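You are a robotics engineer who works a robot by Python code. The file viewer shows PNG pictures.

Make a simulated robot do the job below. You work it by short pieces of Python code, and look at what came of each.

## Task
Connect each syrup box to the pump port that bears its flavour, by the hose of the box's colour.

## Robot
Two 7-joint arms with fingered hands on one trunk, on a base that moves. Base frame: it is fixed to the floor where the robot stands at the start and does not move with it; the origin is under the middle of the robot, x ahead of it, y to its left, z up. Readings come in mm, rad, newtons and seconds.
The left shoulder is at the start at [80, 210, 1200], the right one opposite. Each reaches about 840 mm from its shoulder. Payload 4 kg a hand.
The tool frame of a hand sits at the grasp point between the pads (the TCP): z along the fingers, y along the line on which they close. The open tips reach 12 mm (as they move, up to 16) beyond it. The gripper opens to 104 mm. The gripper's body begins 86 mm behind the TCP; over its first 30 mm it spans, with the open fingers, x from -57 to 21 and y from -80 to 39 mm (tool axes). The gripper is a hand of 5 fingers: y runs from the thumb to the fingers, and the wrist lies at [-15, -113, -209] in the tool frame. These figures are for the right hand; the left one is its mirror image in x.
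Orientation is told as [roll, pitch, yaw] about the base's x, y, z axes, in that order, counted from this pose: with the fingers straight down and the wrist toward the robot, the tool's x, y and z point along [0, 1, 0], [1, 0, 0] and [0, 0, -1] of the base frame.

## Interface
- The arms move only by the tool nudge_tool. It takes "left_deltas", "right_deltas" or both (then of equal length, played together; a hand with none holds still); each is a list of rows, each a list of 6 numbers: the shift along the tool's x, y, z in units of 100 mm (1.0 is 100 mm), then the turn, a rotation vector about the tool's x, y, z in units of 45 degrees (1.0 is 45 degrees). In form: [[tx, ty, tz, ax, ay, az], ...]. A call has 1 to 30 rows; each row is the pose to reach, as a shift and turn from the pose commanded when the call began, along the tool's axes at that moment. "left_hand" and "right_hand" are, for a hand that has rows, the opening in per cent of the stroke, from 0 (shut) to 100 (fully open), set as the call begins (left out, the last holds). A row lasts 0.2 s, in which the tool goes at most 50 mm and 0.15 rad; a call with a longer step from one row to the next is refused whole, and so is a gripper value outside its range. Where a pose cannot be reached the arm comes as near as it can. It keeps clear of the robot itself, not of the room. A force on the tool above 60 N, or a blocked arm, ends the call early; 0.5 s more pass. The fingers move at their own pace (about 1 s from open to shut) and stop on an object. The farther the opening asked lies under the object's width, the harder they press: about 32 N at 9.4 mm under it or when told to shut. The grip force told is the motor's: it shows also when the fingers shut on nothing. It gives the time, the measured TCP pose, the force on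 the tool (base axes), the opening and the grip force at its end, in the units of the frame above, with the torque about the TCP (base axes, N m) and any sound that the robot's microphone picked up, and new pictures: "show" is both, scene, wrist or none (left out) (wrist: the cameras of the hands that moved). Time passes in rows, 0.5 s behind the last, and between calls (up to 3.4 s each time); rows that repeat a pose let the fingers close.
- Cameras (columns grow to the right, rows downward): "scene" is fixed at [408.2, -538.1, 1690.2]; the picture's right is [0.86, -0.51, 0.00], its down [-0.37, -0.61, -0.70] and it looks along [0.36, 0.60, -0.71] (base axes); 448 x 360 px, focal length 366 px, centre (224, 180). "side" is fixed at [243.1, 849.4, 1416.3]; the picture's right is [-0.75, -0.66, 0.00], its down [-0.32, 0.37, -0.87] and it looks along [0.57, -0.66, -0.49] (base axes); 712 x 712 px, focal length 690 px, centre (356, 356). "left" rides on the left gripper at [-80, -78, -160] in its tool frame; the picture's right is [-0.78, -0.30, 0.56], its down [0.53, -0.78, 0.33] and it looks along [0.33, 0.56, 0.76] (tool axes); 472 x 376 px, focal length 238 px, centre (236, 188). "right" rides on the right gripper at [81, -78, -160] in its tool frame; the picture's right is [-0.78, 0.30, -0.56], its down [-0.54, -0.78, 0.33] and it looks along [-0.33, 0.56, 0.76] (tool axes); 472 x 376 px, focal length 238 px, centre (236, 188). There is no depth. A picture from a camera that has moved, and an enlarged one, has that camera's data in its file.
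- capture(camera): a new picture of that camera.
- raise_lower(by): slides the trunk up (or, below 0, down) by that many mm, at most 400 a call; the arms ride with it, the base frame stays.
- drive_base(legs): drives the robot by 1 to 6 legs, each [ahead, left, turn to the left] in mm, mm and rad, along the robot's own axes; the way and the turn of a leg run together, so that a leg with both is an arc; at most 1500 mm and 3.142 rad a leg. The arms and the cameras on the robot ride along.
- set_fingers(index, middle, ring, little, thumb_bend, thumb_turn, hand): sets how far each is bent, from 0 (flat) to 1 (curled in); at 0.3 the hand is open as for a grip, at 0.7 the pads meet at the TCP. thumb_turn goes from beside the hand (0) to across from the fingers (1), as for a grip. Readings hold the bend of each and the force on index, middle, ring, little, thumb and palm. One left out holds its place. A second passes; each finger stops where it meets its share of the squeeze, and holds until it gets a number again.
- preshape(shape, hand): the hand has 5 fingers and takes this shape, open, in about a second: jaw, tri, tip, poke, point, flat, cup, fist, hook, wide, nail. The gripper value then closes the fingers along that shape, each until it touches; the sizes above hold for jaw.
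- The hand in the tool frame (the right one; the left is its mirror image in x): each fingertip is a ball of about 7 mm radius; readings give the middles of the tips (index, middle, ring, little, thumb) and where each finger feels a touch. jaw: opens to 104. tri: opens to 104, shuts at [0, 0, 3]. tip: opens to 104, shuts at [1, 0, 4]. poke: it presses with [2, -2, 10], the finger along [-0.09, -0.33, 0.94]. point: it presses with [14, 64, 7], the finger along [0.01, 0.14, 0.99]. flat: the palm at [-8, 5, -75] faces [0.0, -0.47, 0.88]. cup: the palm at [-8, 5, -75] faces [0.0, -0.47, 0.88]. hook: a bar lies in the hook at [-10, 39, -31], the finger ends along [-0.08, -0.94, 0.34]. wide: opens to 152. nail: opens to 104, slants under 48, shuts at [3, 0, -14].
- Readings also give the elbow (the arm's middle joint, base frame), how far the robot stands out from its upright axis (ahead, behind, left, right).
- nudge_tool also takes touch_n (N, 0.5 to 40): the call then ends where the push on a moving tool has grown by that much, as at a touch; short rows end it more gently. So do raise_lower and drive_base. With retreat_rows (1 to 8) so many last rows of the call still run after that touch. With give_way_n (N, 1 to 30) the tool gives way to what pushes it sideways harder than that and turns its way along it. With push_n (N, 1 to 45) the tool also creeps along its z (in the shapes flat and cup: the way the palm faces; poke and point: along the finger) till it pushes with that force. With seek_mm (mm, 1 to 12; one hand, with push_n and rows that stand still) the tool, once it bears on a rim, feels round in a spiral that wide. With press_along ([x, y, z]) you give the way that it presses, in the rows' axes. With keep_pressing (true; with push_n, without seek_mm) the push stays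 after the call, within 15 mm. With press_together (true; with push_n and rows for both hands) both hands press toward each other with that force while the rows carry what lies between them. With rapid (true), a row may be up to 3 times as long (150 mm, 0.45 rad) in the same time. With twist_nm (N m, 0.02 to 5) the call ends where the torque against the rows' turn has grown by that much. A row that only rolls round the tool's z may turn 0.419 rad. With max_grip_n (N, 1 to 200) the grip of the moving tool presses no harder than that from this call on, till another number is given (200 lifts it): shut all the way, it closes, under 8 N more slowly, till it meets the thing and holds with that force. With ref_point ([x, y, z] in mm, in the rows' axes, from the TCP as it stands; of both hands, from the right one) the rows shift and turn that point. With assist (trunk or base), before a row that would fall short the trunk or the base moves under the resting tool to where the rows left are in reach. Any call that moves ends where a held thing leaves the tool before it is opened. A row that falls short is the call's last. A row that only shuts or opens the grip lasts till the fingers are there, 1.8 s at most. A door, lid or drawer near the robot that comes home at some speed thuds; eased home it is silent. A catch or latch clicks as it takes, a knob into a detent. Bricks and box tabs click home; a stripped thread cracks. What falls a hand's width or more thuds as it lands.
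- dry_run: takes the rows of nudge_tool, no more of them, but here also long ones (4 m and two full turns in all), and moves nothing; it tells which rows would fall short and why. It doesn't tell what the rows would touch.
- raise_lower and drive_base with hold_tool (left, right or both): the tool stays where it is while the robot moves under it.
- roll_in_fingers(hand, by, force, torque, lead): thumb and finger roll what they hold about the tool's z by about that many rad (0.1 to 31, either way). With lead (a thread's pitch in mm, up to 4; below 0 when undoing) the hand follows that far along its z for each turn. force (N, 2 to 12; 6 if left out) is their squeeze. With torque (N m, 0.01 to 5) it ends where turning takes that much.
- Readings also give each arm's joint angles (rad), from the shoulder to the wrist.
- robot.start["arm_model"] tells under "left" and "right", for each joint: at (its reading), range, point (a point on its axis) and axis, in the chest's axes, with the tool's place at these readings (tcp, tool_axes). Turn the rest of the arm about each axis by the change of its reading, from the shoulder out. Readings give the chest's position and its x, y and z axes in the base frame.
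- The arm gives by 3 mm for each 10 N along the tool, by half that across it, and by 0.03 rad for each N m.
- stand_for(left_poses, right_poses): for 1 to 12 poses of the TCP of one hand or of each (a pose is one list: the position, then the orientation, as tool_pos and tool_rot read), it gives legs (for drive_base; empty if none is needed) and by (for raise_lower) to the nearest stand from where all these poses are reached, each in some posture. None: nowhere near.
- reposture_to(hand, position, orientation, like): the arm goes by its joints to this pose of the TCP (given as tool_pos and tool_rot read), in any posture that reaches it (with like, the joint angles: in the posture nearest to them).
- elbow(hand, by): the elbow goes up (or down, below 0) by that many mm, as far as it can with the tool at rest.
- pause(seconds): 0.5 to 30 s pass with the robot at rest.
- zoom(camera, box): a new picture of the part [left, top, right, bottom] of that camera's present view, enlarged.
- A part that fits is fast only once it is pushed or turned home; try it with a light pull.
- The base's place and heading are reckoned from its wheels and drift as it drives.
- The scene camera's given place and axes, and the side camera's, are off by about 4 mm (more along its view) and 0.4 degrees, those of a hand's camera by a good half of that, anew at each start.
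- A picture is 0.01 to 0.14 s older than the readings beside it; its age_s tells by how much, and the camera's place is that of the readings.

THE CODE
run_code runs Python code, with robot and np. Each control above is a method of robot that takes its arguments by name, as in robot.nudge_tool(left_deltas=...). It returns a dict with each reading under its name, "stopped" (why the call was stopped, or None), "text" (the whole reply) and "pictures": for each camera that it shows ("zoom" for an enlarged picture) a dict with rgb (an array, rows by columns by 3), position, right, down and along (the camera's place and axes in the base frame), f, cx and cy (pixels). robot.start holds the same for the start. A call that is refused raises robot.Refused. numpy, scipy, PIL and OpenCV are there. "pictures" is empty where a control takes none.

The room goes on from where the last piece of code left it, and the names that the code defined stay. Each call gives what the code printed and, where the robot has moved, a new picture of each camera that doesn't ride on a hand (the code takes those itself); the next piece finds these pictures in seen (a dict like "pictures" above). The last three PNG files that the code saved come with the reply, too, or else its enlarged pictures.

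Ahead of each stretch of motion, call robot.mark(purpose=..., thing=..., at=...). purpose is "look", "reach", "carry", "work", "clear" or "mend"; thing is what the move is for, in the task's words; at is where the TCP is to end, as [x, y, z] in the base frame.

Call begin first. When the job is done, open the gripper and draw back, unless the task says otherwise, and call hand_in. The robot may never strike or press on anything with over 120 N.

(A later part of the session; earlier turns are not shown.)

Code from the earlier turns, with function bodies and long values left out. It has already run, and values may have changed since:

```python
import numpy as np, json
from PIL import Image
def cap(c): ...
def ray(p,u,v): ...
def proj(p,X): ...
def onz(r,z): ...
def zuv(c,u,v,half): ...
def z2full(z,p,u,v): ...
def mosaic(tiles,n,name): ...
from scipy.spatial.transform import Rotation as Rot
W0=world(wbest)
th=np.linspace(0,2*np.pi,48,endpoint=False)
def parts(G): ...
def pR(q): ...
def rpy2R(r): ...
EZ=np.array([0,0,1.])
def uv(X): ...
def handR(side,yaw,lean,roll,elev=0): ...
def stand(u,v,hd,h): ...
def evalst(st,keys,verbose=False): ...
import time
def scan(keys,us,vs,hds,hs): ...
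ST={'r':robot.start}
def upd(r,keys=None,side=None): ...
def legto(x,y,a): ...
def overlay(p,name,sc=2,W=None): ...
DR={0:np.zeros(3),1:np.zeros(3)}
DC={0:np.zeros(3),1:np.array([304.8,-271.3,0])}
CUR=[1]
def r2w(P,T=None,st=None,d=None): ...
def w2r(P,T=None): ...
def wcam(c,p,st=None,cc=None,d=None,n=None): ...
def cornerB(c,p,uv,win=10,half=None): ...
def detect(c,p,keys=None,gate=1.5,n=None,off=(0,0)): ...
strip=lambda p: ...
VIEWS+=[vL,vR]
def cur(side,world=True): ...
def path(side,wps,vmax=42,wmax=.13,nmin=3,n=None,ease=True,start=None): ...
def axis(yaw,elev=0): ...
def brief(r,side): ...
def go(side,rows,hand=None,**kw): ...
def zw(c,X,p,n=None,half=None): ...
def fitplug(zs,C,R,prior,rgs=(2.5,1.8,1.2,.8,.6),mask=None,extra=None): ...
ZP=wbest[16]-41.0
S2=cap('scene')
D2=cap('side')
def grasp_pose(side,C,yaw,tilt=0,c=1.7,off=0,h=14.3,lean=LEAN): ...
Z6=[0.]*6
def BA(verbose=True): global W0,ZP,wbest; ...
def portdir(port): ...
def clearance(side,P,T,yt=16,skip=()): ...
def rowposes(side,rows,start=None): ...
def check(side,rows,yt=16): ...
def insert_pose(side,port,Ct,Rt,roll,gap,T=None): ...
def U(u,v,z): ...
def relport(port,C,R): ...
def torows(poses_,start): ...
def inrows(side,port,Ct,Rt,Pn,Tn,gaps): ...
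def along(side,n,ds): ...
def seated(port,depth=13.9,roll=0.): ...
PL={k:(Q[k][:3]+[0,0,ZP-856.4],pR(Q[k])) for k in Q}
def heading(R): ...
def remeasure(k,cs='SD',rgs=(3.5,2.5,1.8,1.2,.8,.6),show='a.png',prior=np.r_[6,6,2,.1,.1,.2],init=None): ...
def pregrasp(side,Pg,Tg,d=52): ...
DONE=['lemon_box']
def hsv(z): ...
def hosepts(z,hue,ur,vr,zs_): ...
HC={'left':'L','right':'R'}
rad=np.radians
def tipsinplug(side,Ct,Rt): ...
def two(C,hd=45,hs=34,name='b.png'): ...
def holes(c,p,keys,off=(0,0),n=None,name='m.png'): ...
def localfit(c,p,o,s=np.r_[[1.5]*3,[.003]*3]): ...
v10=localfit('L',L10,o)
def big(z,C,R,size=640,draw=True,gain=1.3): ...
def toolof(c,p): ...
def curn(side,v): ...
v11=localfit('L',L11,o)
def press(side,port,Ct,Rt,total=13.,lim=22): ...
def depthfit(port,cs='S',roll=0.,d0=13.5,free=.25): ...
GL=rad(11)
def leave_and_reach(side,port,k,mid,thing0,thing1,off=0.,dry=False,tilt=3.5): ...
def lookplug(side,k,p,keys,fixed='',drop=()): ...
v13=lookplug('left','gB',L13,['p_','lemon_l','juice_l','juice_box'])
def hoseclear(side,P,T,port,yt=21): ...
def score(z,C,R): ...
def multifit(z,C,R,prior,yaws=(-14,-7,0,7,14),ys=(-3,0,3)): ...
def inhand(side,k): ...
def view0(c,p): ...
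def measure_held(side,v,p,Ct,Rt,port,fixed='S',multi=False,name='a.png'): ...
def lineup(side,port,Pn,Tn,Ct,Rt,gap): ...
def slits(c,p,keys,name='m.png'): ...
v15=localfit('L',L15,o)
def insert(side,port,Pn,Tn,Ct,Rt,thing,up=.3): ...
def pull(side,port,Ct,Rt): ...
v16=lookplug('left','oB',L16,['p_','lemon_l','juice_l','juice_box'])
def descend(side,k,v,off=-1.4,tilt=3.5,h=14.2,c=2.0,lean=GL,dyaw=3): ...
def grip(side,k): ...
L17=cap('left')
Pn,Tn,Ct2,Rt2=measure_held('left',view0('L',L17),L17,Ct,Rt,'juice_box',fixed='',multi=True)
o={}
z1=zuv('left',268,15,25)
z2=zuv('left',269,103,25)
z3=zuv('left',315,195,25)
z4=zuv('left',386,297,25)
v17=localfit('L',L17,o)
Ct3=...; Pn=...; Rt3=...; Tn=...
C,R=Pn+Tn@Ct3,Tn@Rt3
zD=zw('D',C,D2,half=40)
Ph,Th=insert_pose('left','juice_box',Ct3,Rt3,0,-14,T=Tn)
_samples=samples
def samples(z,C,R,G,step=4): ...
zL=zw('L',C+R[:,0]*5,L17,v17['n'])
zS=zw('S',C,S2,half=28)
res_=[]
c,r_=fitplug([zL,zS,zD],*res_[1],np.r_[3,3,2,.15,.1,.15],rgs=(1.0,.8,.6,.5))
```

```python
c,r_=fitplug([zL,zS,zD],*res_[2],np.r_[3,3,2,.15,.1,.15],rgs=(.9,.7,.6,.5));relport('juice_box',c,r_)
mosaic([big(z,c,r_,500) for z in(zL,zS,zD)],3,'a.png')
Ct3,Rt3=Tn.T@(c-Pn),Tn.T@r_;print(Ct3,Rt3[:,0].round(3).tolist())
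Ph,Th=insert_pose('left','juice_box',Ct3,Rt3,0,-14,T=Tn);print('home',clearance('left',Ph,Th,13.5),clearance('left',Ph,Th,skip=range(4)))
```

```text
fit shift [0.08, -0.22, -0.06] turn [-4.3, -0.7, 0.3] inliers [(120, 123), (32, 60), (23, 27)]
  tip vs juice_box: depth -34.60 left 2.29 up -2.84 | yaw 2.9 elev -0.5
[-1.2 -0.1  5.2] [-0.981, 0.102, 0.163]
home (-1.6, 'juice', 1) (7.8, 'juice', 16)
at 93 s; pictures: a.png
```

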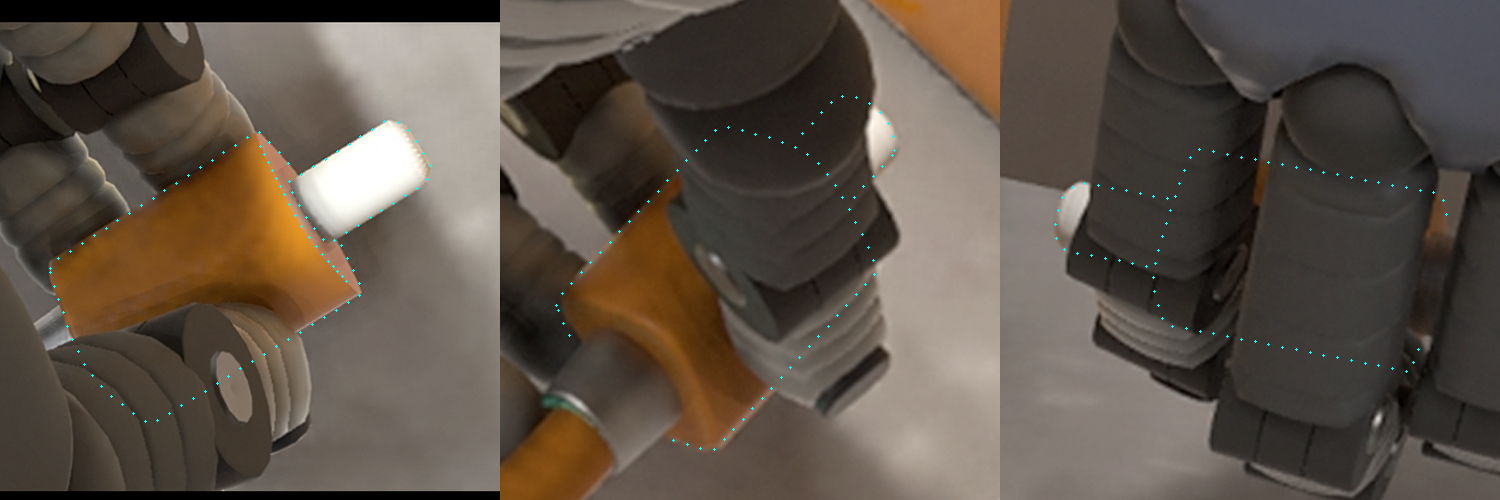

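```python
Ct,Rt=Ct3,Rt3
L18=lineup('left','juice_box',Pn,Tn,Ct,Rt,12)
def fixedcheck(side,p,Ct,Rt,port,cs='SD'):
    Pq,Tq=toolof(HC[side],p);Pr,Tr=cur(side);Pq=(Pq+Pr)/2;C,R=Pq+Tq@Ct,Tq@Rt;relport(port,C,R)
    zs=[zw(c,C+R[:,0]*10,{'S':S2,'D':D2}[c],half={'S':28,'D':40}[c]) for c in cs]
    c,r_=fitplug(zs,C,R,np.r_[.8,.8,.8,.004,.004,.004],rgs=(1.5,1.2,.8,.6));relport(port,c,r_)
    mosaic([big(z,c,r_,560) for z in zs],len(zs),'a.png')
    return Pq+c-C,Tq
Pn,Tn=fixedcheck('left',L18,Ct,Rt,'juice_box');overlay(wcam('L',L18),'b.png')
```

```text
t=94.4 left uv=[ 748.5 -467.5  904.1] F=[0.4, 0.2, 0.5] M=[-0.02, 0.01, -0.04] gap=6.2 grip=31.9 ff=[19.4, 9.5, 0.9, 0.0, 31.5, 0.0]
  q [-0.073, 0.553, -0.705, 1.312, 0.159, -1.696, 2.641] elbow [ 553.5 -181.8 1066.6]
  >> left joints allow a turn about the tool's z of: [1.571, -2.269]
[[-6.9, 13.2, 5.1], [11.8, 12.4, 5.5], [26.6, 6.2, 0.1], [41.4, 5.9, -11.4], [-2.4, -13.1, 3.0]]
  tip vs juice_box: depth -11.83 left 0.19 up -0.23 | yaw 0.2 elev -0.5
  fit shift [0.29, 0.06, -0.05] turn [0.1, 0.1, 0.1] inliers [(45, 63), (8, 19)]
  tip vs juice_box: depth -11.54 left 0.21 up -0.37 | yaw 0.3 elev -0.6
at 94 s; pictures: scene, side, a.png, b.png
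```

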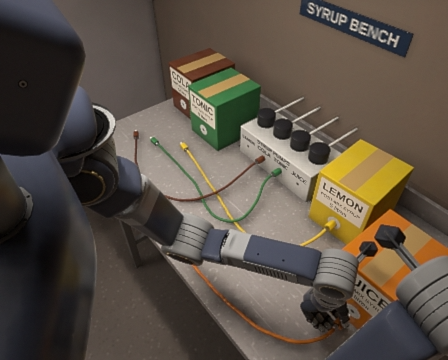

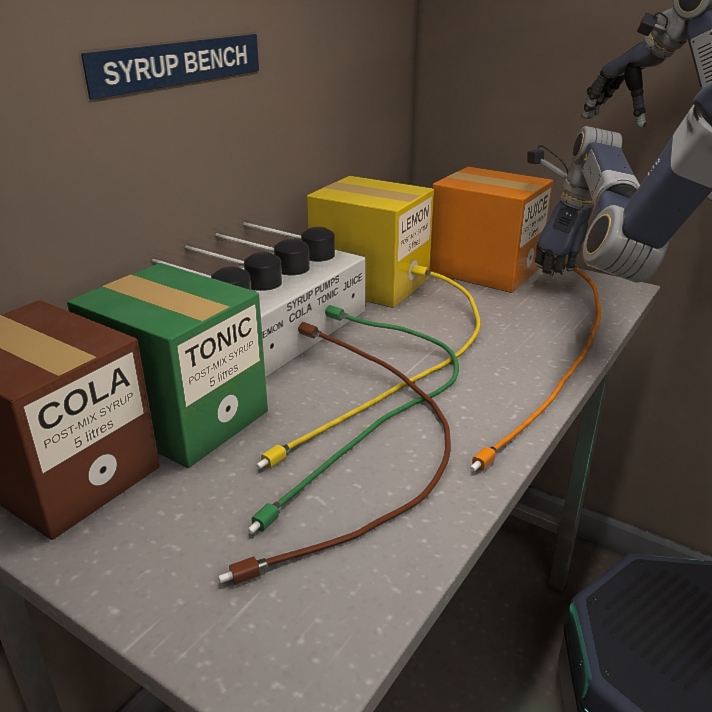

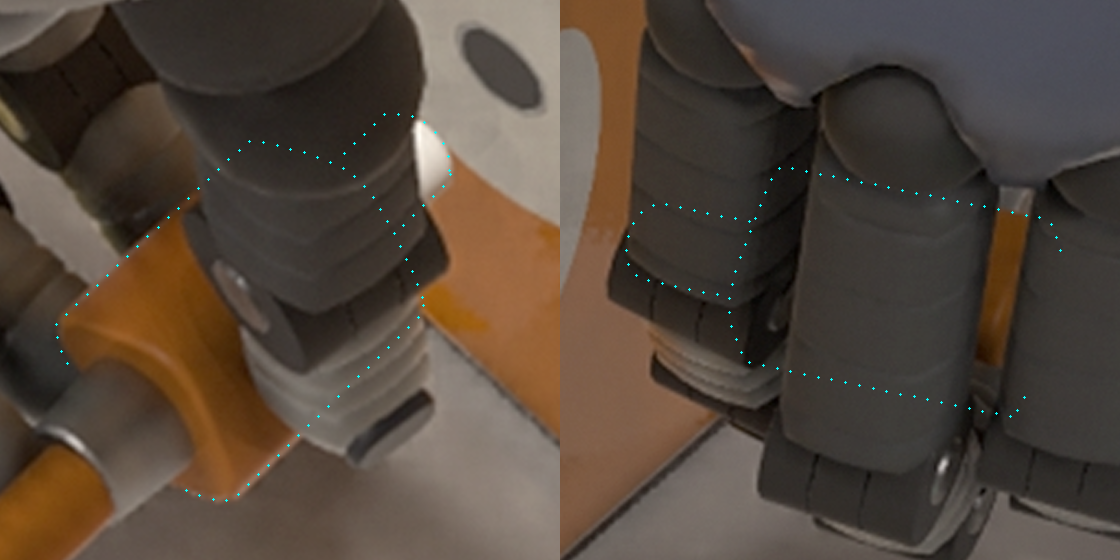

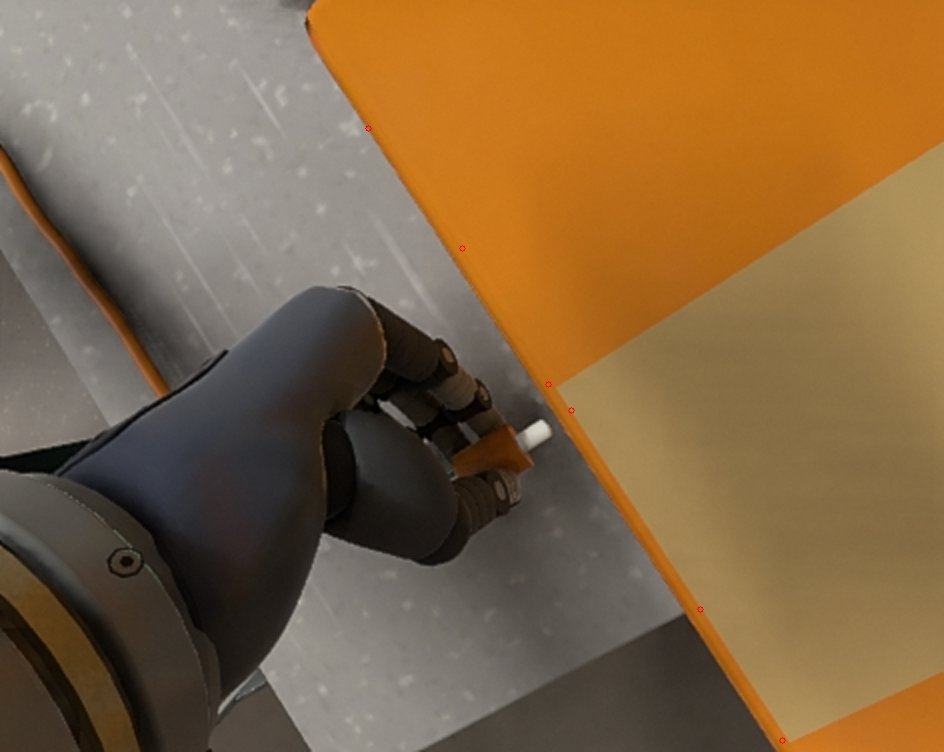

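```python
ok=insert('left','juice_box',Pn,Tn,Ct,Rt,'orange hose plug into the JUICE box');print(ok)
if ok:
    pull('left','juice_box',Ct,Rt);mosaic(depthfit('juice_box','S',-38),1,'a.png')
P,T=cur('left');two(P+T@Ct,40,28)
```

```text
t=96.1 left uv=[ 766.4 -469.6  905. ] F=[-3.7, 1.2, -1.3] M=[0.0, 0.06, 0.04] gap=6.2 grip=32.2 ff=[21.5, 9.8, 1.4, 0.0, 31.2, 0.0]
  q [-0.075, 0.593, -0.691, 1.255, 0.169, -1.674, 2.608] elbow [ 563.1 -187.2 1070.9]
  >> left joints allow a turn about the tool's z of: [1.571, -1.92]
  tip vs juice_box: depth 5.74 left -1.51 up 1.29 | yaw -0.1 elev -0.1
t=97.8 left uv=[ 774.8 -468.6  905.3] F=[-11.8, 1.7, 1.0] M=[0.03, 0.01, 0.03] gap=6.1 grip=31.7 ff=[21.7, 10.4, 2.2, 0.0, 32.8, 0.1]
  q [-0.073, 0.614, -0.681, 1.216, 0.18, -1.655, 2.585] elbow [ 566.  -193.3 1076.7]
  >> left joints allow a turn about the tool's z of: [6.283, -1.92]
  >> heard: snap
  tip vs juice_box: depth 14.13 left -0.63 up 1.52 | yaw -0.3 elev -0.2
[[-7.0, 10.1, 5.0], [10.6, 7.8, 3.9], [23.2, 2.8, 1.4], None, [-0.9, -9.3, 3.1]]
True
t=98.8 left uv=[ 772.6 -468.4  904.7] F=[2.8, 2.6, -4.3] M=[0.02, -0.01, -0.03] gap=5.9 grip=31.9 ff=[20.9, 10.1, 0.9, 0.0, 30.5, 0.0]
  q [-0.075, 0.599, -0.682, 1.244, 0.164, -1.663, 2.599] elbow [ 566.  -187.8 1071.8]
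  >> left joints allow a turn about the tool's z of: [6.283, -1.92]
  tip vs juice_box: depth 11.98 left -0.33 up 1.19 | yaw -0.1 elev 0.3
pull N 3.1
  fit shift [1.17, -0.09, -0.05] turn [-0.3, -0.3, 0.1] inliers [(44, 55)]
  tip vs juice_box: depth 14.67 left 0.02 up 0.09 | yaw 0.2 elev 0.2
at 99 s; pictures: scene, side, a.png, b.png
```

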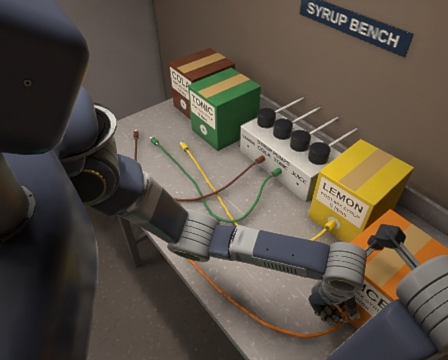

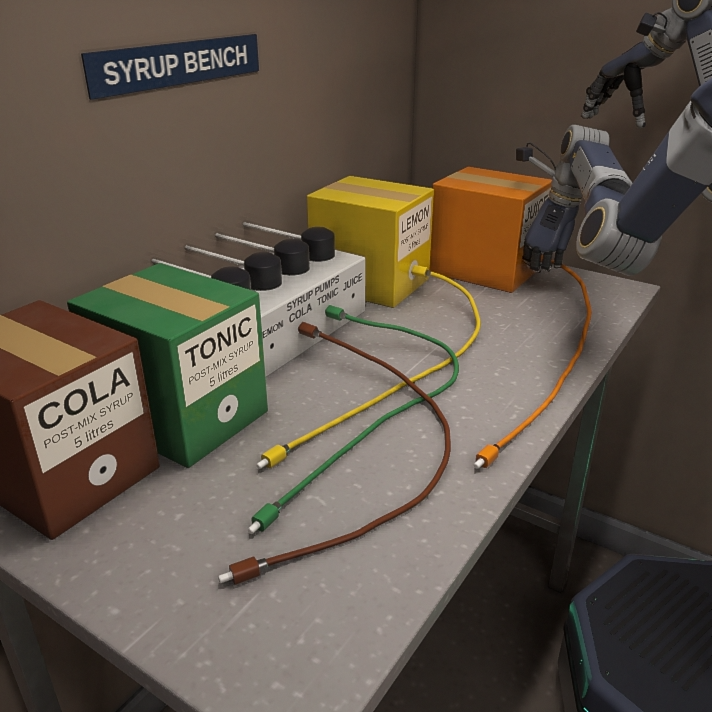

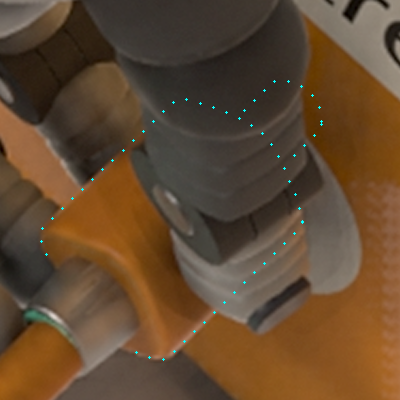

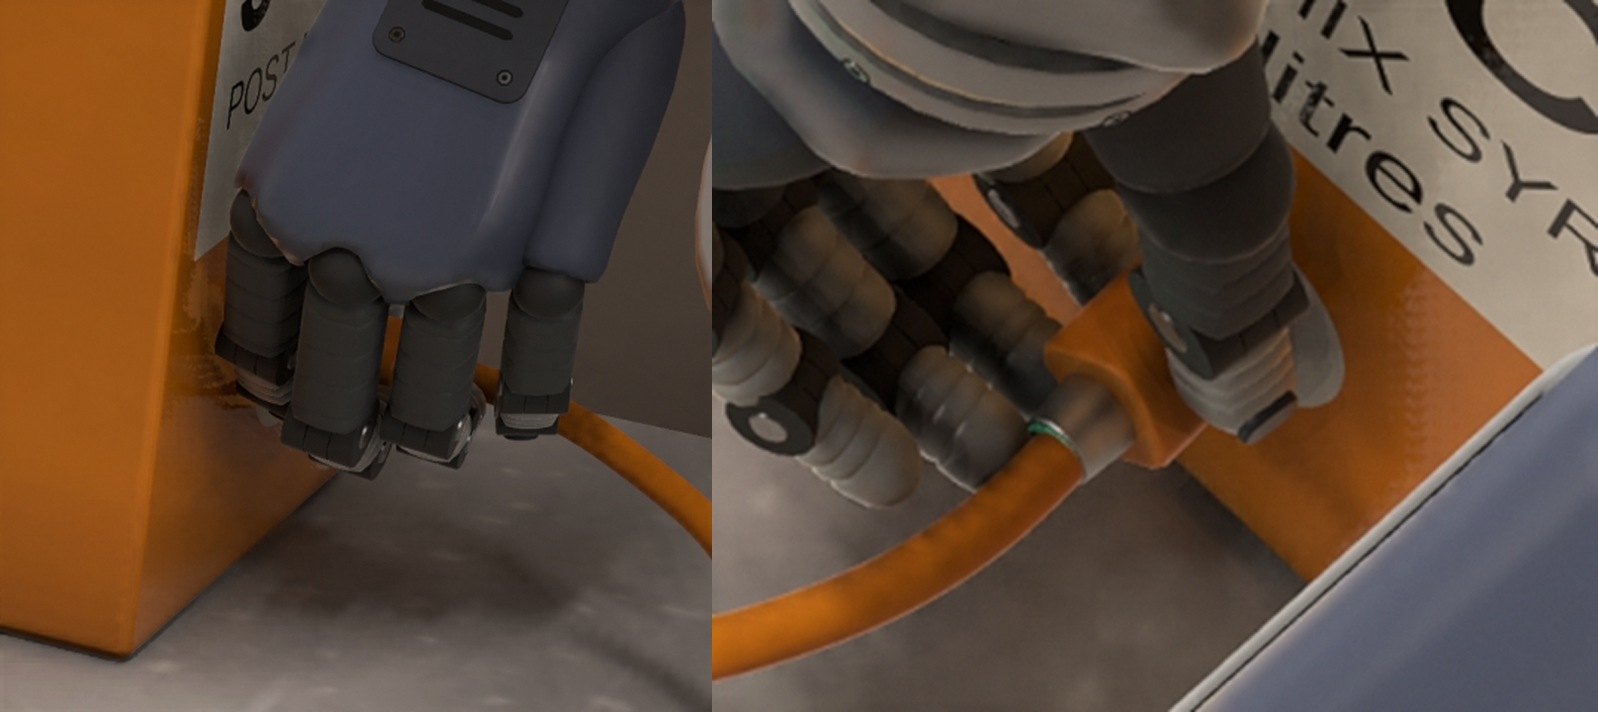

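```python
DONE.append('juice_box')
Sn=wcam('S',cap('scene'));Dn=wcam('D',cap('side'))
def initplug(k,body,tip):
    C=onz(ray(Dn,*body),ZP+2);t=onz(ray(Dn,*tip),ZP);C[2]=ZP;d=t-C
    z=zw('D',C,D2,half=45)
    C,R=multifit(z,C,pR([0,0,0,np.arctan2(d[1],d[0]),0,0]),np.r_[6,6,.4,.1,.05,.2],yaws=(0,8,-8),ys=(0,3,-3));PL[k]=(C,R)
initplug('yA',(274,456),(260,466));initplug('gA',(266,517),(252,529));initplug('bA',(245,570),(221,580));initplug('oA',(487,455),(477,467))
t=remeasure('yA','SD',show=None,rgs=(2.5,1.5,1,.6))+remeasure('gA','SD',show=None,rgs=(2.5,1.5,1,.6))+remeasure('bA','SD',show=None,rgs=(2.5,1.5,1,.6))+remeasure('oA','D',show=None,rgs=(2.5,1.5,1,.6),prior=np.r_[6,6,.3,.1,.1,.2]);mosaic(t,4,'a.png')
jobs={'yA':('right','p_lemon',7.2,28),'gA':('right','tonic_box',7.3,30),'bA':('right','cola_box',6.7,30),'oA':('right','p_juice',7.2,18)}
def poses(k):
    side,port,a,roll=jobs[k];a=portdir(port);n=axis(a);C,R=PL[k]
    return [(C+EZ*5,handR(side,heading(R)-rad(3),GL,-rad(3.5))),(W0[port]-n*13,handR(side,a+rad(7),GL,rad(roll)))]
t0=time.time()
o=scan(['yA','gA','bA','oA'],[270,300],[280,330,380],[15,25,35],[90,130]);print(np.array(o[:8]).tolist(),time.time()-t0)
o=scan(['yA','gA','bA'],[280],[340,400,460],[15,25,35],[90,130]);print(np.array(o[:6]).tolist(),time.time()-t0)
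o=scan(['oA'],[280],[100,180,260,340],[15,25,35],[130]);print(np.array(o[:8]).tolist(),time.time()-t0)
```

```text
best score 151
  best score 154
  best score 161
  best score 142
  fit shift [-0.14, -0.11, -0.1] turn [-1.2, 0.2, -0.2] inliers [(76, 93), (149, 150)]
yA [839.4 279.4 858.7] yaw 91.0 elev 0.2 roll 2.1
  fit shift [-0.19, -0.16, -0.2] turn [-2.4, 0.1, -0.1] inliers [(66, 95), (155, 156)]
gA [774.7 372.4 858.5] yaw 99.6 elev 0.3 roll -1.3
  fit shift [-0.03, -0.01, 0.03] turn [6.2, 0.3, -0.1] inliers [(42, 90), (158, 162)]
bA [739.7 446.6 858.9] yaw 68.4 elev -0.1 roll 6.9
  fit shift [0.01, -0.01, 0.01] turn [0.2, 0.0, 0.0] inliers [(142, 147)]
oA [609.3 123.7 858.8] yaw 91.6 elev 0.5 roll 5.6
[[0.23, 300.0, 330.0, 15.0, 90.0], [0.2, 270.0, 330.0, 25.0, 90.0], [0.15, 300.0, 280.0, 25.0, 130.0], [0.14, 300.0, 330.0, 25.0, 130.0], [0.14, 270.0, 280.0, 35.0, 130.0], [0.13, 300.0, 380.0, 25.0, 90.0], [0.12, 270.0, 330.0, 35.0, 130.0], [0.1, 300.0, 330.0, 15.0, 130.0]] 6.227063179016113
[[0.5, 280.0, 400.0, 35.0, 130.0], [0.49, 280.0, 400.0, 25.0, 130.0], [0.46, 280.0, 340.0, 35.0, 130.0], [0.42, 280.0, 460.0, 35.0, 130.0], [0.42, 280.0, 460.0, 35.0, 90.0], [0.39, 280.0, 400.0, 35.0, 90.0]] 8.420844078063965
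[[0.62, 280.0, 100.0, 25.0, 130.0], [0.56, 280.0, 100.0, 35.0, 130.0], [0.44, 280.0, 100.0, 15.0, 130.0], [0.4, 280.0, 180.0, 25.0, 130.0], [0.4, 280.0, 180.0, 15.0, 130.0], [0.25, 280.0, 260.0, 15.0, 130.0], [0.25, 280.0, 180.0, 35.0, 130.0], [0.23, 280.0, 260.0, 25.0, 130.0]] 8.938085317611694
at 99 s; pictures: a.png
```

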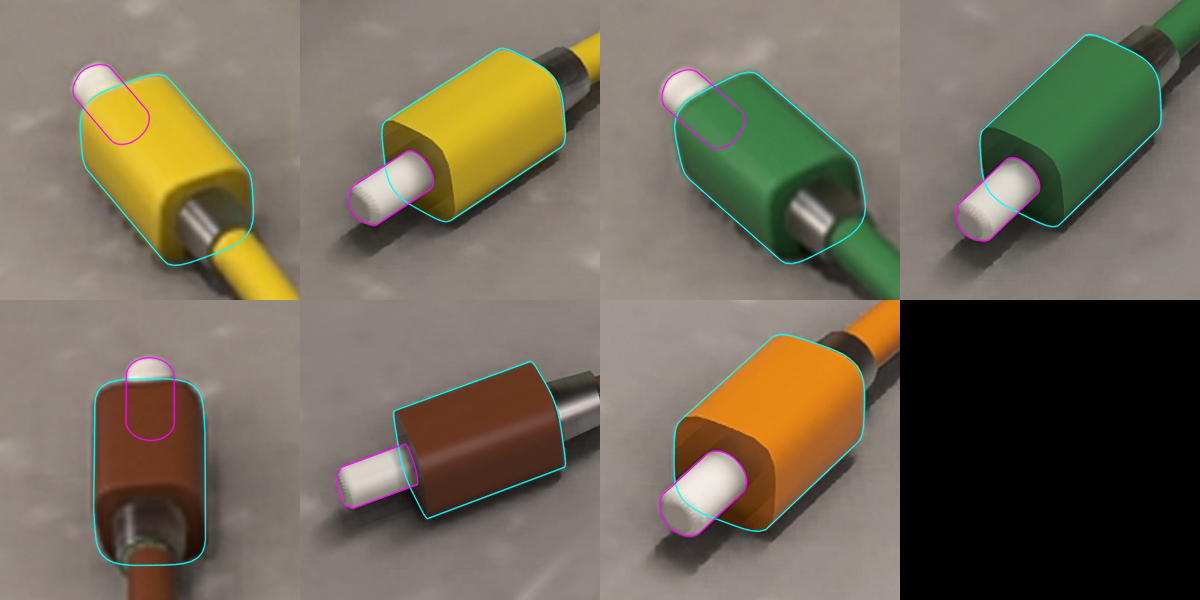

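```python
def chestpose(xyz,rpy):
    r=ST['r'];cp=np.array(r['chest position']);a=r['robot x, y, heading'][2];Rz=Rot.from_euler('z',a).as_matrix()
    return r2w(cp+Rz@np.array(xyz,float),Rz@rpy2R(rpy))
P,T=cur('left');n=axis(portdir('juice_box'))
w0=(P-T[:,2]*30-n*5,T);park=chestpose([480,235,-265],[0,rad(-35),0]);print(uv(park[0]))
wps=[w0,(U(730,-400,1000),handR('left',rad(-35),rad(5),rad(15))),park]
rows=[Z6,Z6]+path('left',wps);check('left',rows,21)
```

```text
[ 807.4 -242.8 1063.7]
22 rows [(-0.4, 'juice', 1), (-0.4, 'juice', 1), (4.2, 'juice', 1), (14.2, 'juice', 1), (20.3, 'juice', 2), (22.0, 'juice', 2), (22.3, 'juice', 2), (21.5, 'juice', 3), (21.7, 'juice', 2), (23.4, 'juice', 2), (27.4, 'juice', 2), (32.6, 'juice', 1), (38.3, 'juice', 1), (45.6, 'juice', 1), (55.0, 'juice', 0), (65.3, 'juice', 0), (77.5, 'juice', 0), (90.9, 'juice', 0), (104.6, 'juice', 0), (118.2, 'juice', 0), (118.7, 'lemon', 7), (114.4, 'lemon', 7)]
every row is in reach
left
at 99 s; pictures: scene, side
```

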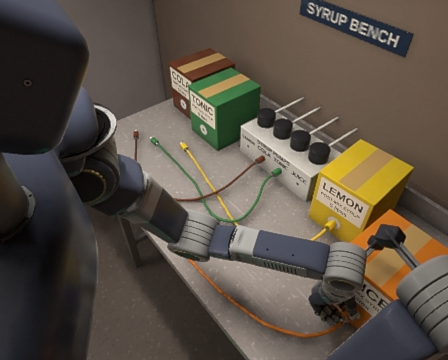

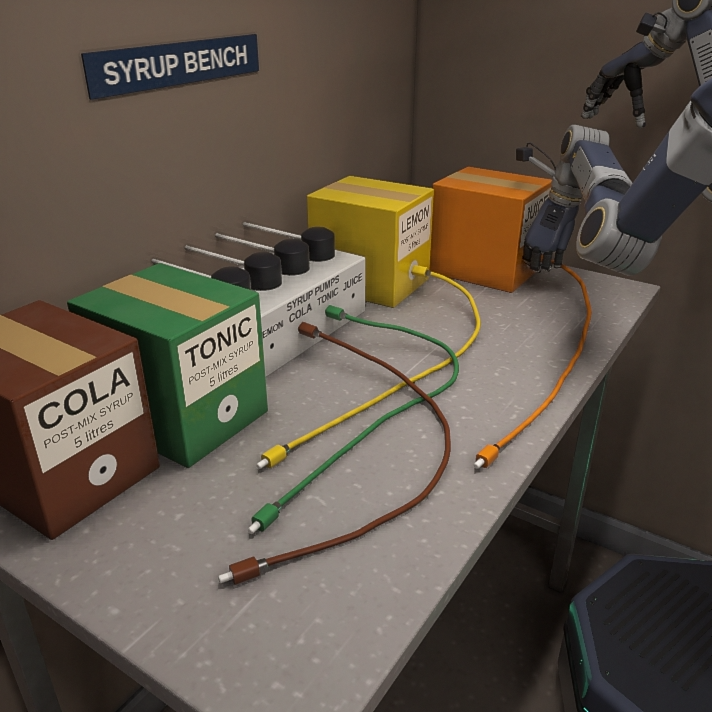

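```python
wps=[w0,(U(708,-405,995),handR('left',rad(-25),rad(8),rad(18))),park]
rows=[Z6,Z6]+path('left',wps);print(min(clearance('left',P_,T_,21) for P_,T_ in rowposes('left',rows)[5:]),robot.dry_run(left_deltas=rows)['text'][:60])
robot.mark(purpose='clear',thing='orange hose plug in the JUICE box',at=w2r(park[0]).round().tolist())
r=go('left',rows,28);print(r['stands out'])
mosaic(depthfit('juice_box','SD',-38)+depthfit('p_tonic','S',-25)+depthfit('p_cola','SD',-28),5,'a.png')
```

```text
(38.1, 'juice', 2) every row is in reach
left fingertips at the last pose, as n
t=106.0 left uv=[ 806.7 -244.1 1064.4] F=[-0.2, -1.0, -0.7] M=[0.03, 0.02, -0.02] gap=31.3 grip=0.1 ff=[0.0, 0.0, 0.0, 0.1, 0.1, 0.0]
  q [1.063, 1.616, -2.403, 2.161, -0.447, -1.141, 2.204] elbow [ 626.1   69.8 1356.2]
  >> left joints allow a turn about the tool's z of: [0.349, -1.396]
[582.0, 270.0, 554.0, 288.0]
  fit shift [0.62, 0.16, 0.35] turn [-4.4, 0.9, -0.3] inliers [(82, 98), (89, 91)]
  tip vs juice_box: depth 14.11 left -0.04 up -0.06 | yaw -0.8 elev -0.5
  fit shift [-2.17, 0.01, 0.01] turn [-5.5, 0.0, -0.0] inliers [(2, 3)]
  tip vs p_tonic: depth 11.33 left -0.00 up 0.01 | yaw -0.0 elev 0.0
  fit shift [0.42, 0.35, -0.63] turn [-2.3, -1.5, -1.1] inliers [(74, 89), (77, 84)]
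  tip vs p_cola: depth 13.91 left -0.10 up 0.17 | yaw -0.2 elev 1.8
at 106 s; pictures: scene, side, a.png
```

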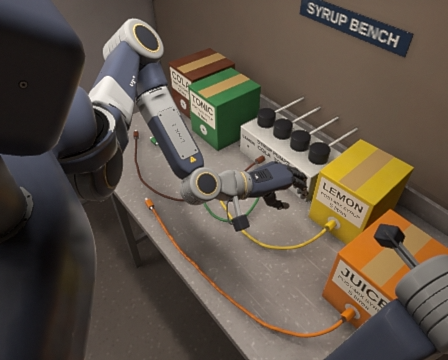

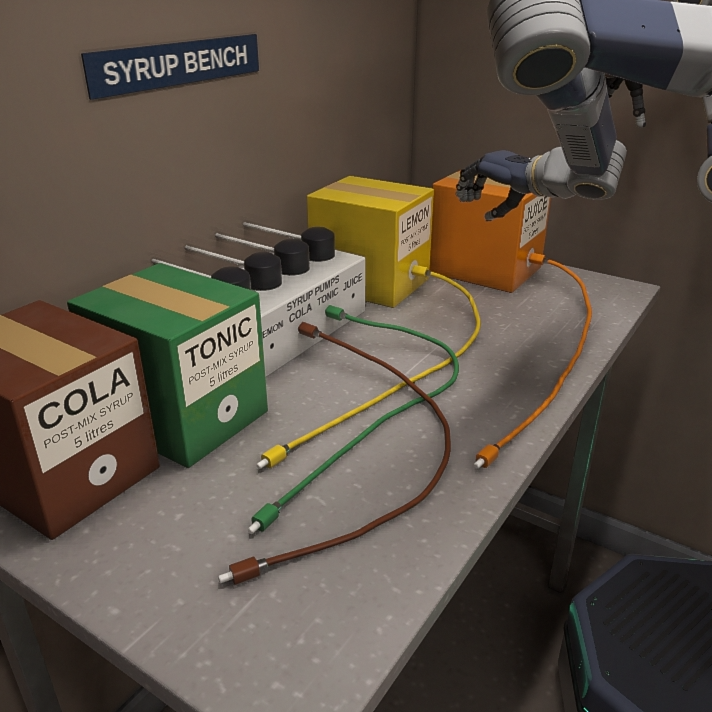

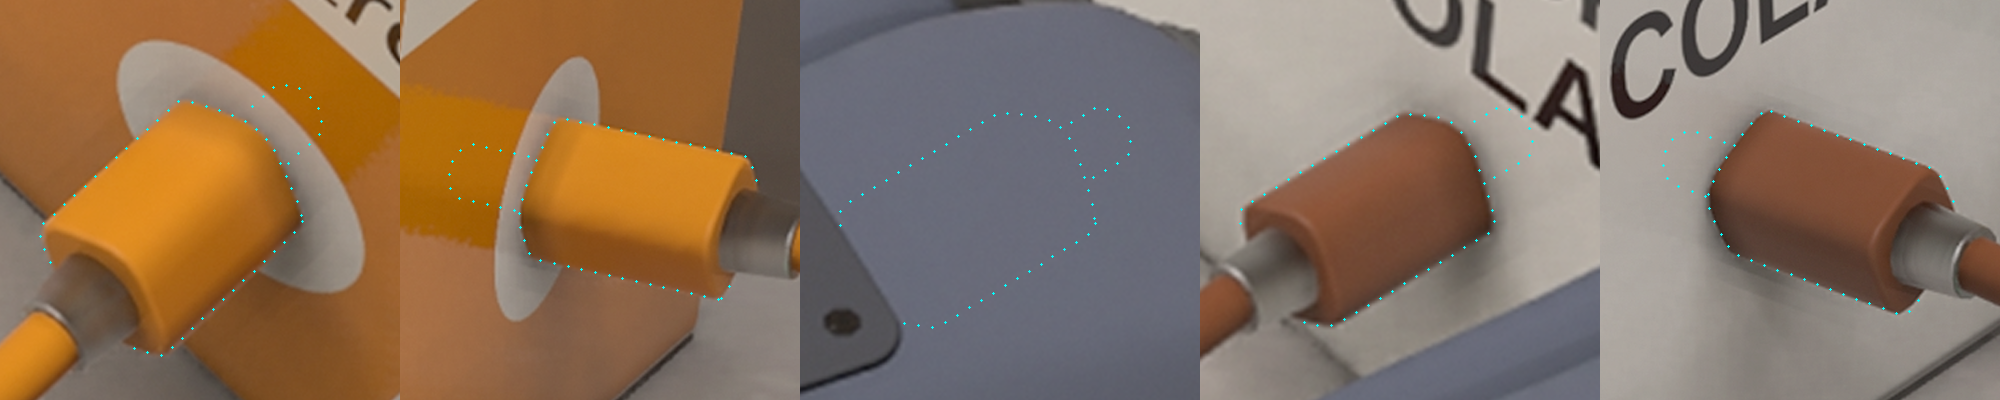

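```python
r=upd(robot.elbow(hand='left',by=-280));brief(r,'left');print(r['stands out'])
sC=stand(280,120,24,130);print(evalst(sC,['oA'],True))
Pr=w2r(np.array([sC[0],sC[1],0]));leg=legto(Pr[0],Pr[1],sC[2]-DR[1][2]);print(leg)
# swept path of the base and of both hands, in bench coordinates
x0,y0,a0=ST['r']['robot x, y, heading']
def sweep(leg):
    x0,y0,a0=ST['r']['robot x, y, heading'];B0=np.array([x0,y0,0])
    for f in np.linspace(0,1,6):
        t=leg[2]*f;V=np.eye(2)*f if abs(t)<1e-6 else np.array([[np.sin(t),np.cos(t)-1],[1-np.cos(t),np.sin(t)]])/leg[2]
        d=Rot.from_euler('z',a0).as_matrix()@np.r_[V@leg[:2],0];Rz=Rot.from_euler('z',t).as_matrix();out=[uv(r2w(B0+d))[:2]]
        for s in('left','right'):
            P,T=cur(s,False);P,T=r2w(B0+d+Rz@(P-B0),Rz@T);out+=[uv(P),clearance(s,P,T,60 if ST['r'][s+'_finger_gap']>60 else 22)[:2]]
        print(*out)
sweep(leg)
```

```text
t=108.0 left uv=[ 806.7 -244.2 1064.8] F=[0.1, -0.2, 0.4] M=[0.0, 0.0, -0.03] gap=31.3 grip=0.1 ff=[0.1, 0.1, 0.1, 0.1, 0.0, 0.1]
  q [1.868, 0.613, -2.08, 2.154, -0.148, -0.682, 0.712] elbow [ 399.9   40.1 1092. ]
[582.0, 270.0, 449.0, 288.0]
oA 0.61 ([-0.95, -0.52, 0.04, 1.96, -0.7, -1.26, 1.71], array([ -20.3, -346.6, -250.1]))
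oA 0.6 ([0.36, 0.7, 0.28, 0.95, -0.46, -1.38, 1.38], array([ 246.8, -269.3, -240.9]))
0.600124284952085
[29.33841598293454, 443.28101691193046, 0.7310472099466909]
[ 274.5 -314.4] [ 806.7 -244.2 1064.8] (114.8, 'lemon') [ 711.4 -609.1 1158.1] (127.7, 'juice')
[ 301.1 -229.7] [ 817.5  -82.7 1064.8] (153.1, 'lemon') [ 776.3 -457.6 1158.1] (105.3, 'juice')
[ 315.2 -142.1] [ 804.6   78.6 1064.8] (127.9, 'tonic') [ 818.5 -298.3 1158.1] (126.1, 'juice')
[316.3 -53.3] [ 768.4  236.3 1064.8] (127.2, 'tonic') [ 837.  -134.6 1158.1] (128.1, 'lemon')
[304.5  34.7] [ 709.6  387.  1064.8] (186.6, 'tonic') [ 831.5   30.1 1158.1] (177.0, 'tonic')
[280. 120.] [ 629.4  527.6 1064.8] (295.4, 'cola') [ 802.   192.3 1158.1] (119.8, 'tonic')
at 108 s; pictures: scene, side
```

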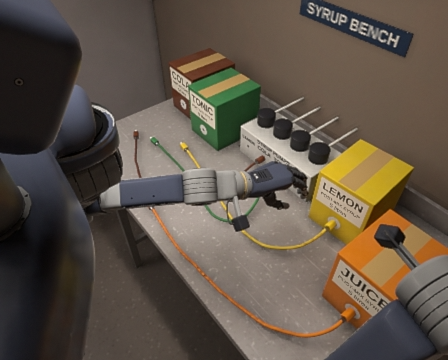

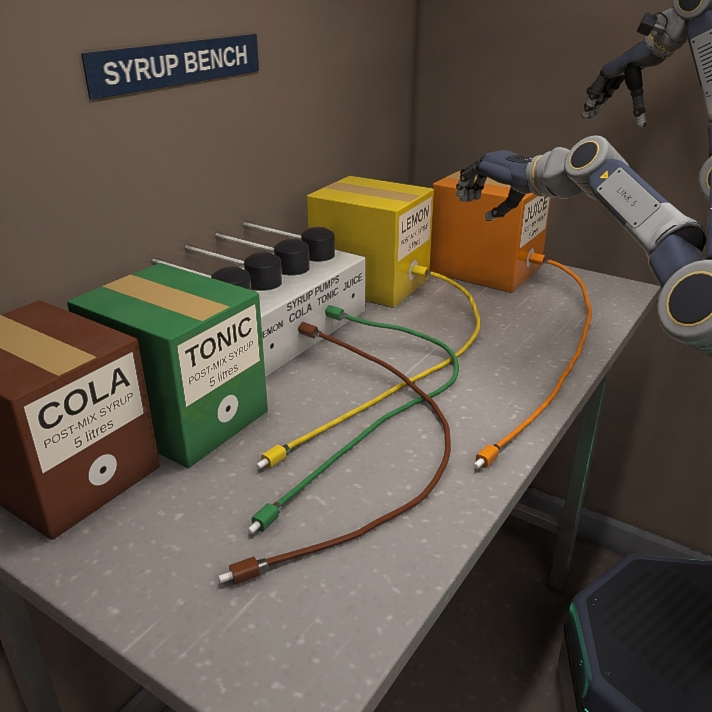

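```python
robot.mark(purpose='reach',thing='orange hose, its free plug',at=w2r(PL['oA'][0]).round().tolist())
r=upd(robot.drive_base(legs=[leg]));print(r['robot x, y, heading'],r['stopped']);brief(r,'right')
def newstand():
    old=CUR[0];new=old+1;x,y,a=ST['r']['robot x, y, heading'];c=np.array([x,y,0.])
    DC[new]=c;DR[new]=np.r_[(r2w(c)-c)[:2],DR[old][2]];CUR[0]=new
newstand()
R2=cap('right');L20=cap('left');overlay(wcam('R',R2),'a.png');overlay(wcam('L',L20),'b.png')
```

```text
[259.2, 153.5, 0.526] None
t=111.3 right uv=[ 803.9  182.  1157.9] F=[-0.8, 0.7, 0.6] M=[-0.01, 0.01, -0.01] gap=103.6 grip=0.1 ff=[0.0, 0.1, 0.0, 0.0, 0.0, 0.0]
  q [-0.253, 0.747, 0.106, 1.899, -0.178, -1.991, 0.023] elbow [ 587.8   68.8 1096.4]
at 111 s; pictures: scene, side, a.png, b.png
```

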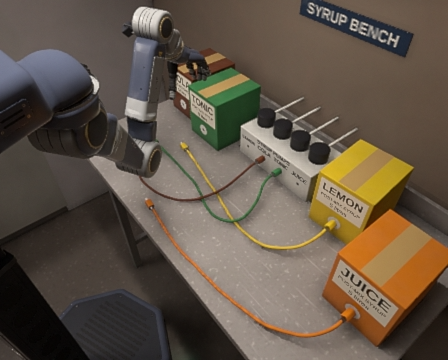

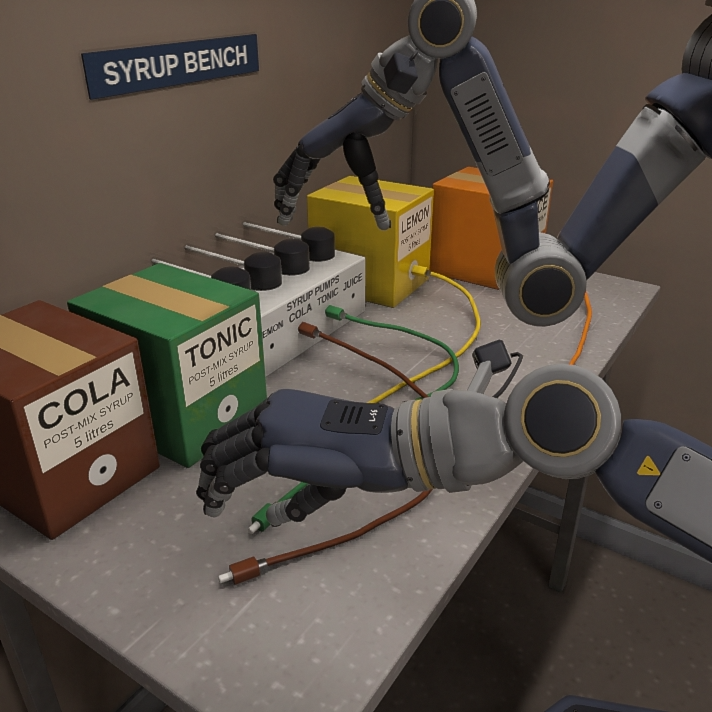

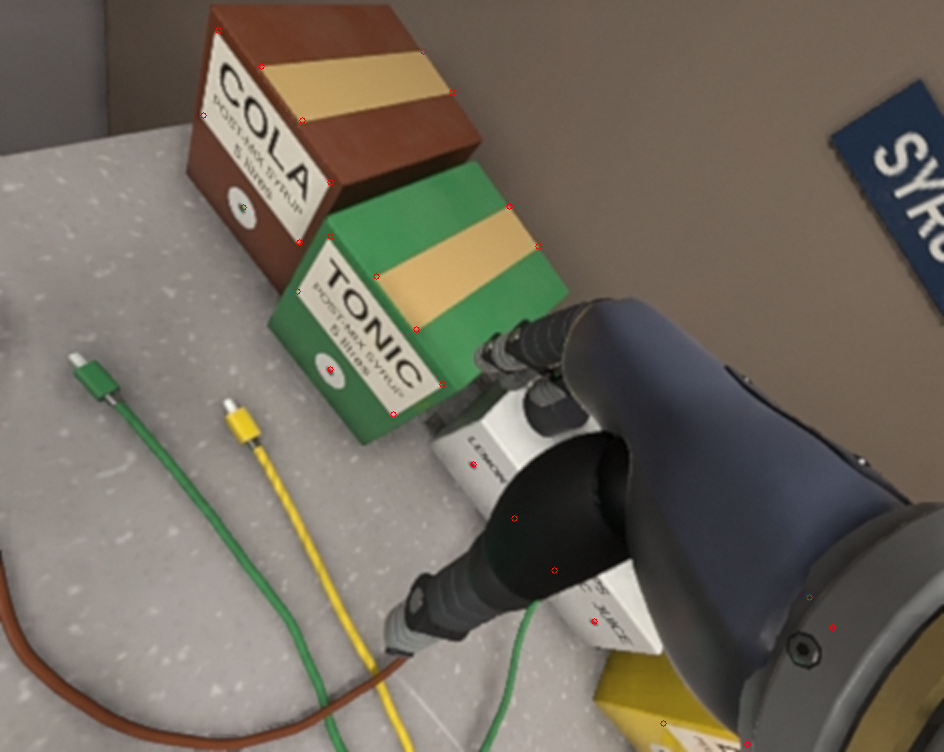

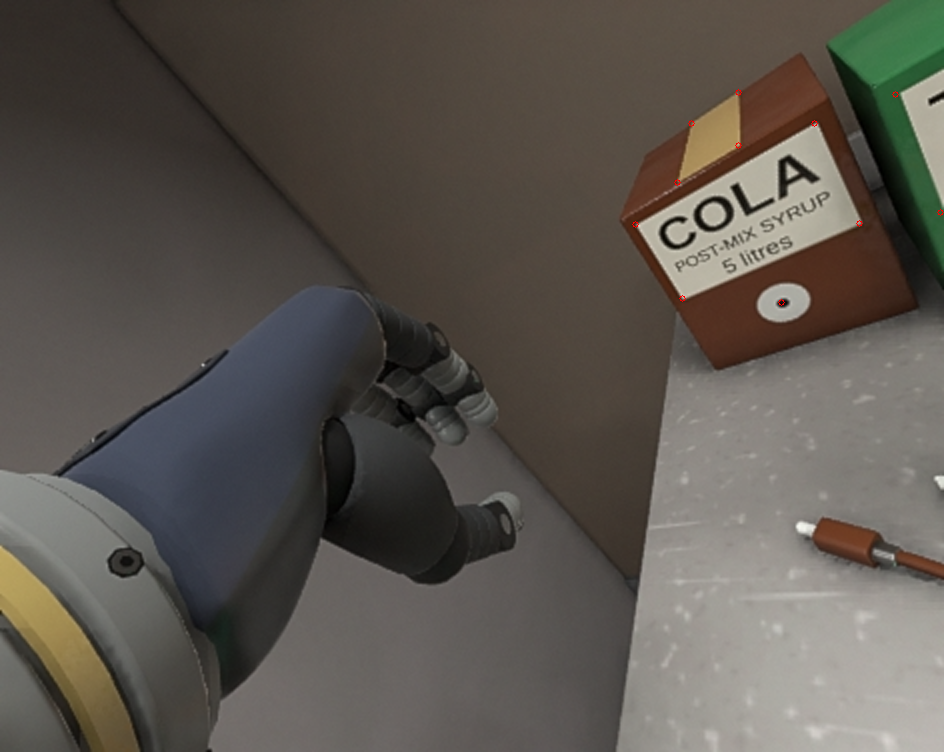

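```python
oR,t1=detect('R',R2,keys=['cola','tonic','p_lemon','p_juice'],gate=3);oL,t2=detect('L',L20,keys=['cola_l','cola_box','cola_tF','tonic_lTL'],gate=4);mosaic(t1+t2,10,'m.png')
VIEWS+=[v10,v11,v13,v15,v16,v17,dict(c='L',p=strip(L20),st=2,obs=oL),dict(c='R',p=strip(R2),st=2,obs=oR)]
t0=time.time();BA();print(time.time()-t0)
remeasure('oA','S',show=None,rgs=(2.5,1.5,1,.6),prior=np.r_[6,6,.3,.1,.1,.2])
C,R=PL['oA'];Pg,Tg=grasp_pose('right',C,heading(R)-rad(3),tilt=rad(3.5),off=-1.4,h=14,c=2,lean=GL)
wps=[(pregrasp('right',Pg,Tg,85)+EZ*30,Tg),(pregrasp('right',Pg,Tg,50),Tg)]
rows=path('right',wps);check('right',rows,40)
```

```text
drift {1: [6.22, -5.34, -0.02], 2: [8.3, -3.39, -0.21]} zport 899.9 yaws [ 6.8  7.4 11.4  7.5  7.3]
L [-1.7, 0.58, -3.99, -0.13, 0.21, -0.04] R [-0.17, -3.54, -1.38, 0.18, -0.11, -0.01]
last {'cola_box': [-0.03, 0.01], 'cola_lTL': [-0.08, 0.02], 'cola_lBL': [0.01, 0.03], 'cola_tBL': [0.1, 0.02], 'cola_lTR': [-0.08, -0.0], 'cola_lBR': [-0.02, -0.0], 'cola_tFR': [0.46, -0.01], 'cola_tBR': [-0.04, -0.07], 'tonic_box': [0.0, 0.03], 'tonic_lTL': [-0.07, 0.03], 'tonic_lBL': [0.01, 0.01], 'tonic_tFL': [0.34, -0.23], 'tonic_tBL': [-0.03, 0.03], 'tonic_lTR': [-0.02, 0.02], 'tonic_lBR': [0.01, -0.01], 'tonic_tFR': [-0.03, -0.03], 'tonic_tBR': [-0.05, 0.01], 'p_lemon': [-0.03, -0.0], 'p_juice': [0.02, 0.0]} n [0.26, -0.04, -0.29, -0.06, -0.04, -0.05]
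2.978870391845703
  fit shift [-0.28, -0.02, -0.04] turn [-4.2, 0.1, -0.4] inliers [(85, 99)]
oA [609.3 123.4 858.7] yaw 91.3 elev 0.4 roll 1.4
12 rows [(131.8, 'tonic', 4), (145.4, 'tonic', 4), (167.7, 'tonic', 1), (189.7, 'tonic', 1), (213.3, 'tonic', 1), (237.2, 'tonic', 1), (259.9, 'tonic', 1), (279.4, 'tonic', 1), (290.5, 'tonic', 1), (290.5, 'tonic', 1), (284.0, 'tonic', 1), (280.0, 'tonic', 1)]
every row is in reach
right
at 111 s; pictures: scene, side, m.png
```

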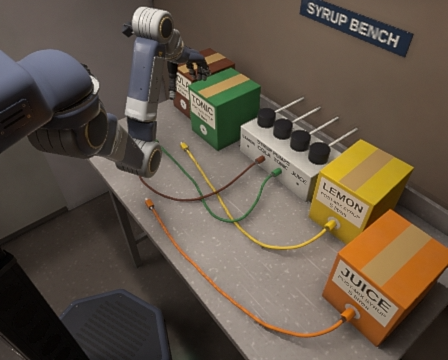

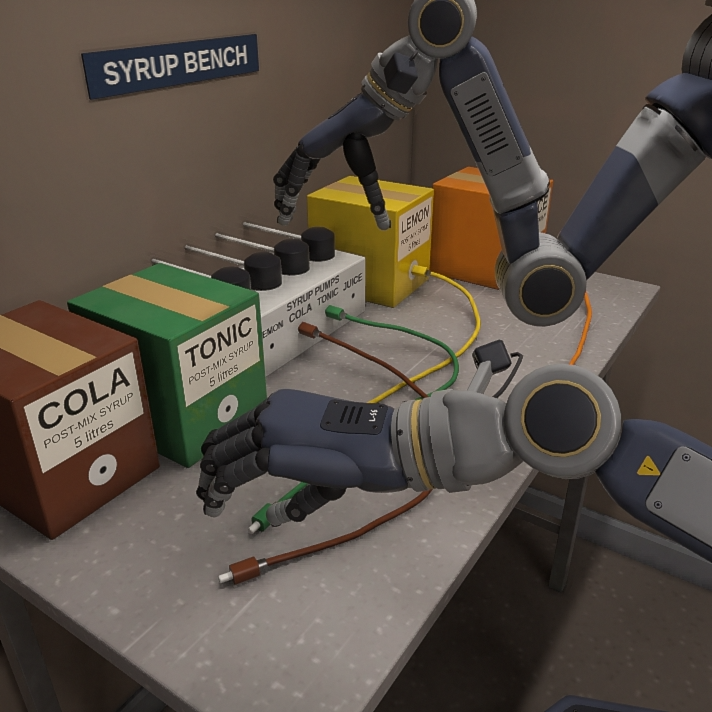

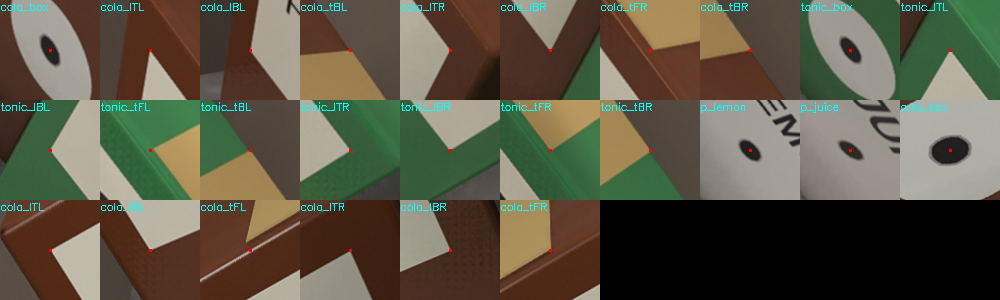

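```python
VIEWS[-2]['obs'].pop('cola_tFL',None)
robot.mark(purpose='reach',thing='orange hose, its free plug',at=w2r(Pg).round().tolist())
r=go('right',rows,25);print(r['right_fingertips'])
R3=cap('right');overlay(wcam('R',R3),'a.png')
v21=lookplug('right','oA',R3,['p_lemon','p_juice','cola_l','cola_box','tonic_l','tonic_box'])
```

```text
t=114.9 right uv=[588.6 134.  904.8] F=[-0.1, -0.1, -0.3] M=[-0.01, 0.02, 0.0] gap=24.9 grip=0.0 ff=[0.0, 0.1, 0.1, 0.0, 0.1, 0.0]
  q [-0.958, -0.475, -0.075, 2.068, -0.75, -1.436, 1.679] elbow [ 411.8 -197.  1068.6]
  >> right joints allow a turn about the tool's z of: [0.873, -1.571]
[[5.7, 20.5, 4.6], [-10.4, 19.9, 4.0], [-27.3, 20.8, -0.5], [-41.6, 23.3, -12.3], [-0.1, -21.4, 2.7]]
  local n [-0.74, 0.32, 0.05, -0.05, -0.07, -0.03] res px [-0.05, -0.0, 0.02, 0.02]
  fit shift [-0.17, -0.36, 0.06] turn [4.0, 0.1, 0.3] inliers [(149, 155)]
[609.6 123.2 858.8] 91.52049776848136 [0.3 5.4]
at 115 s; pictures: scene, side, a.png, m.png, b.png
```

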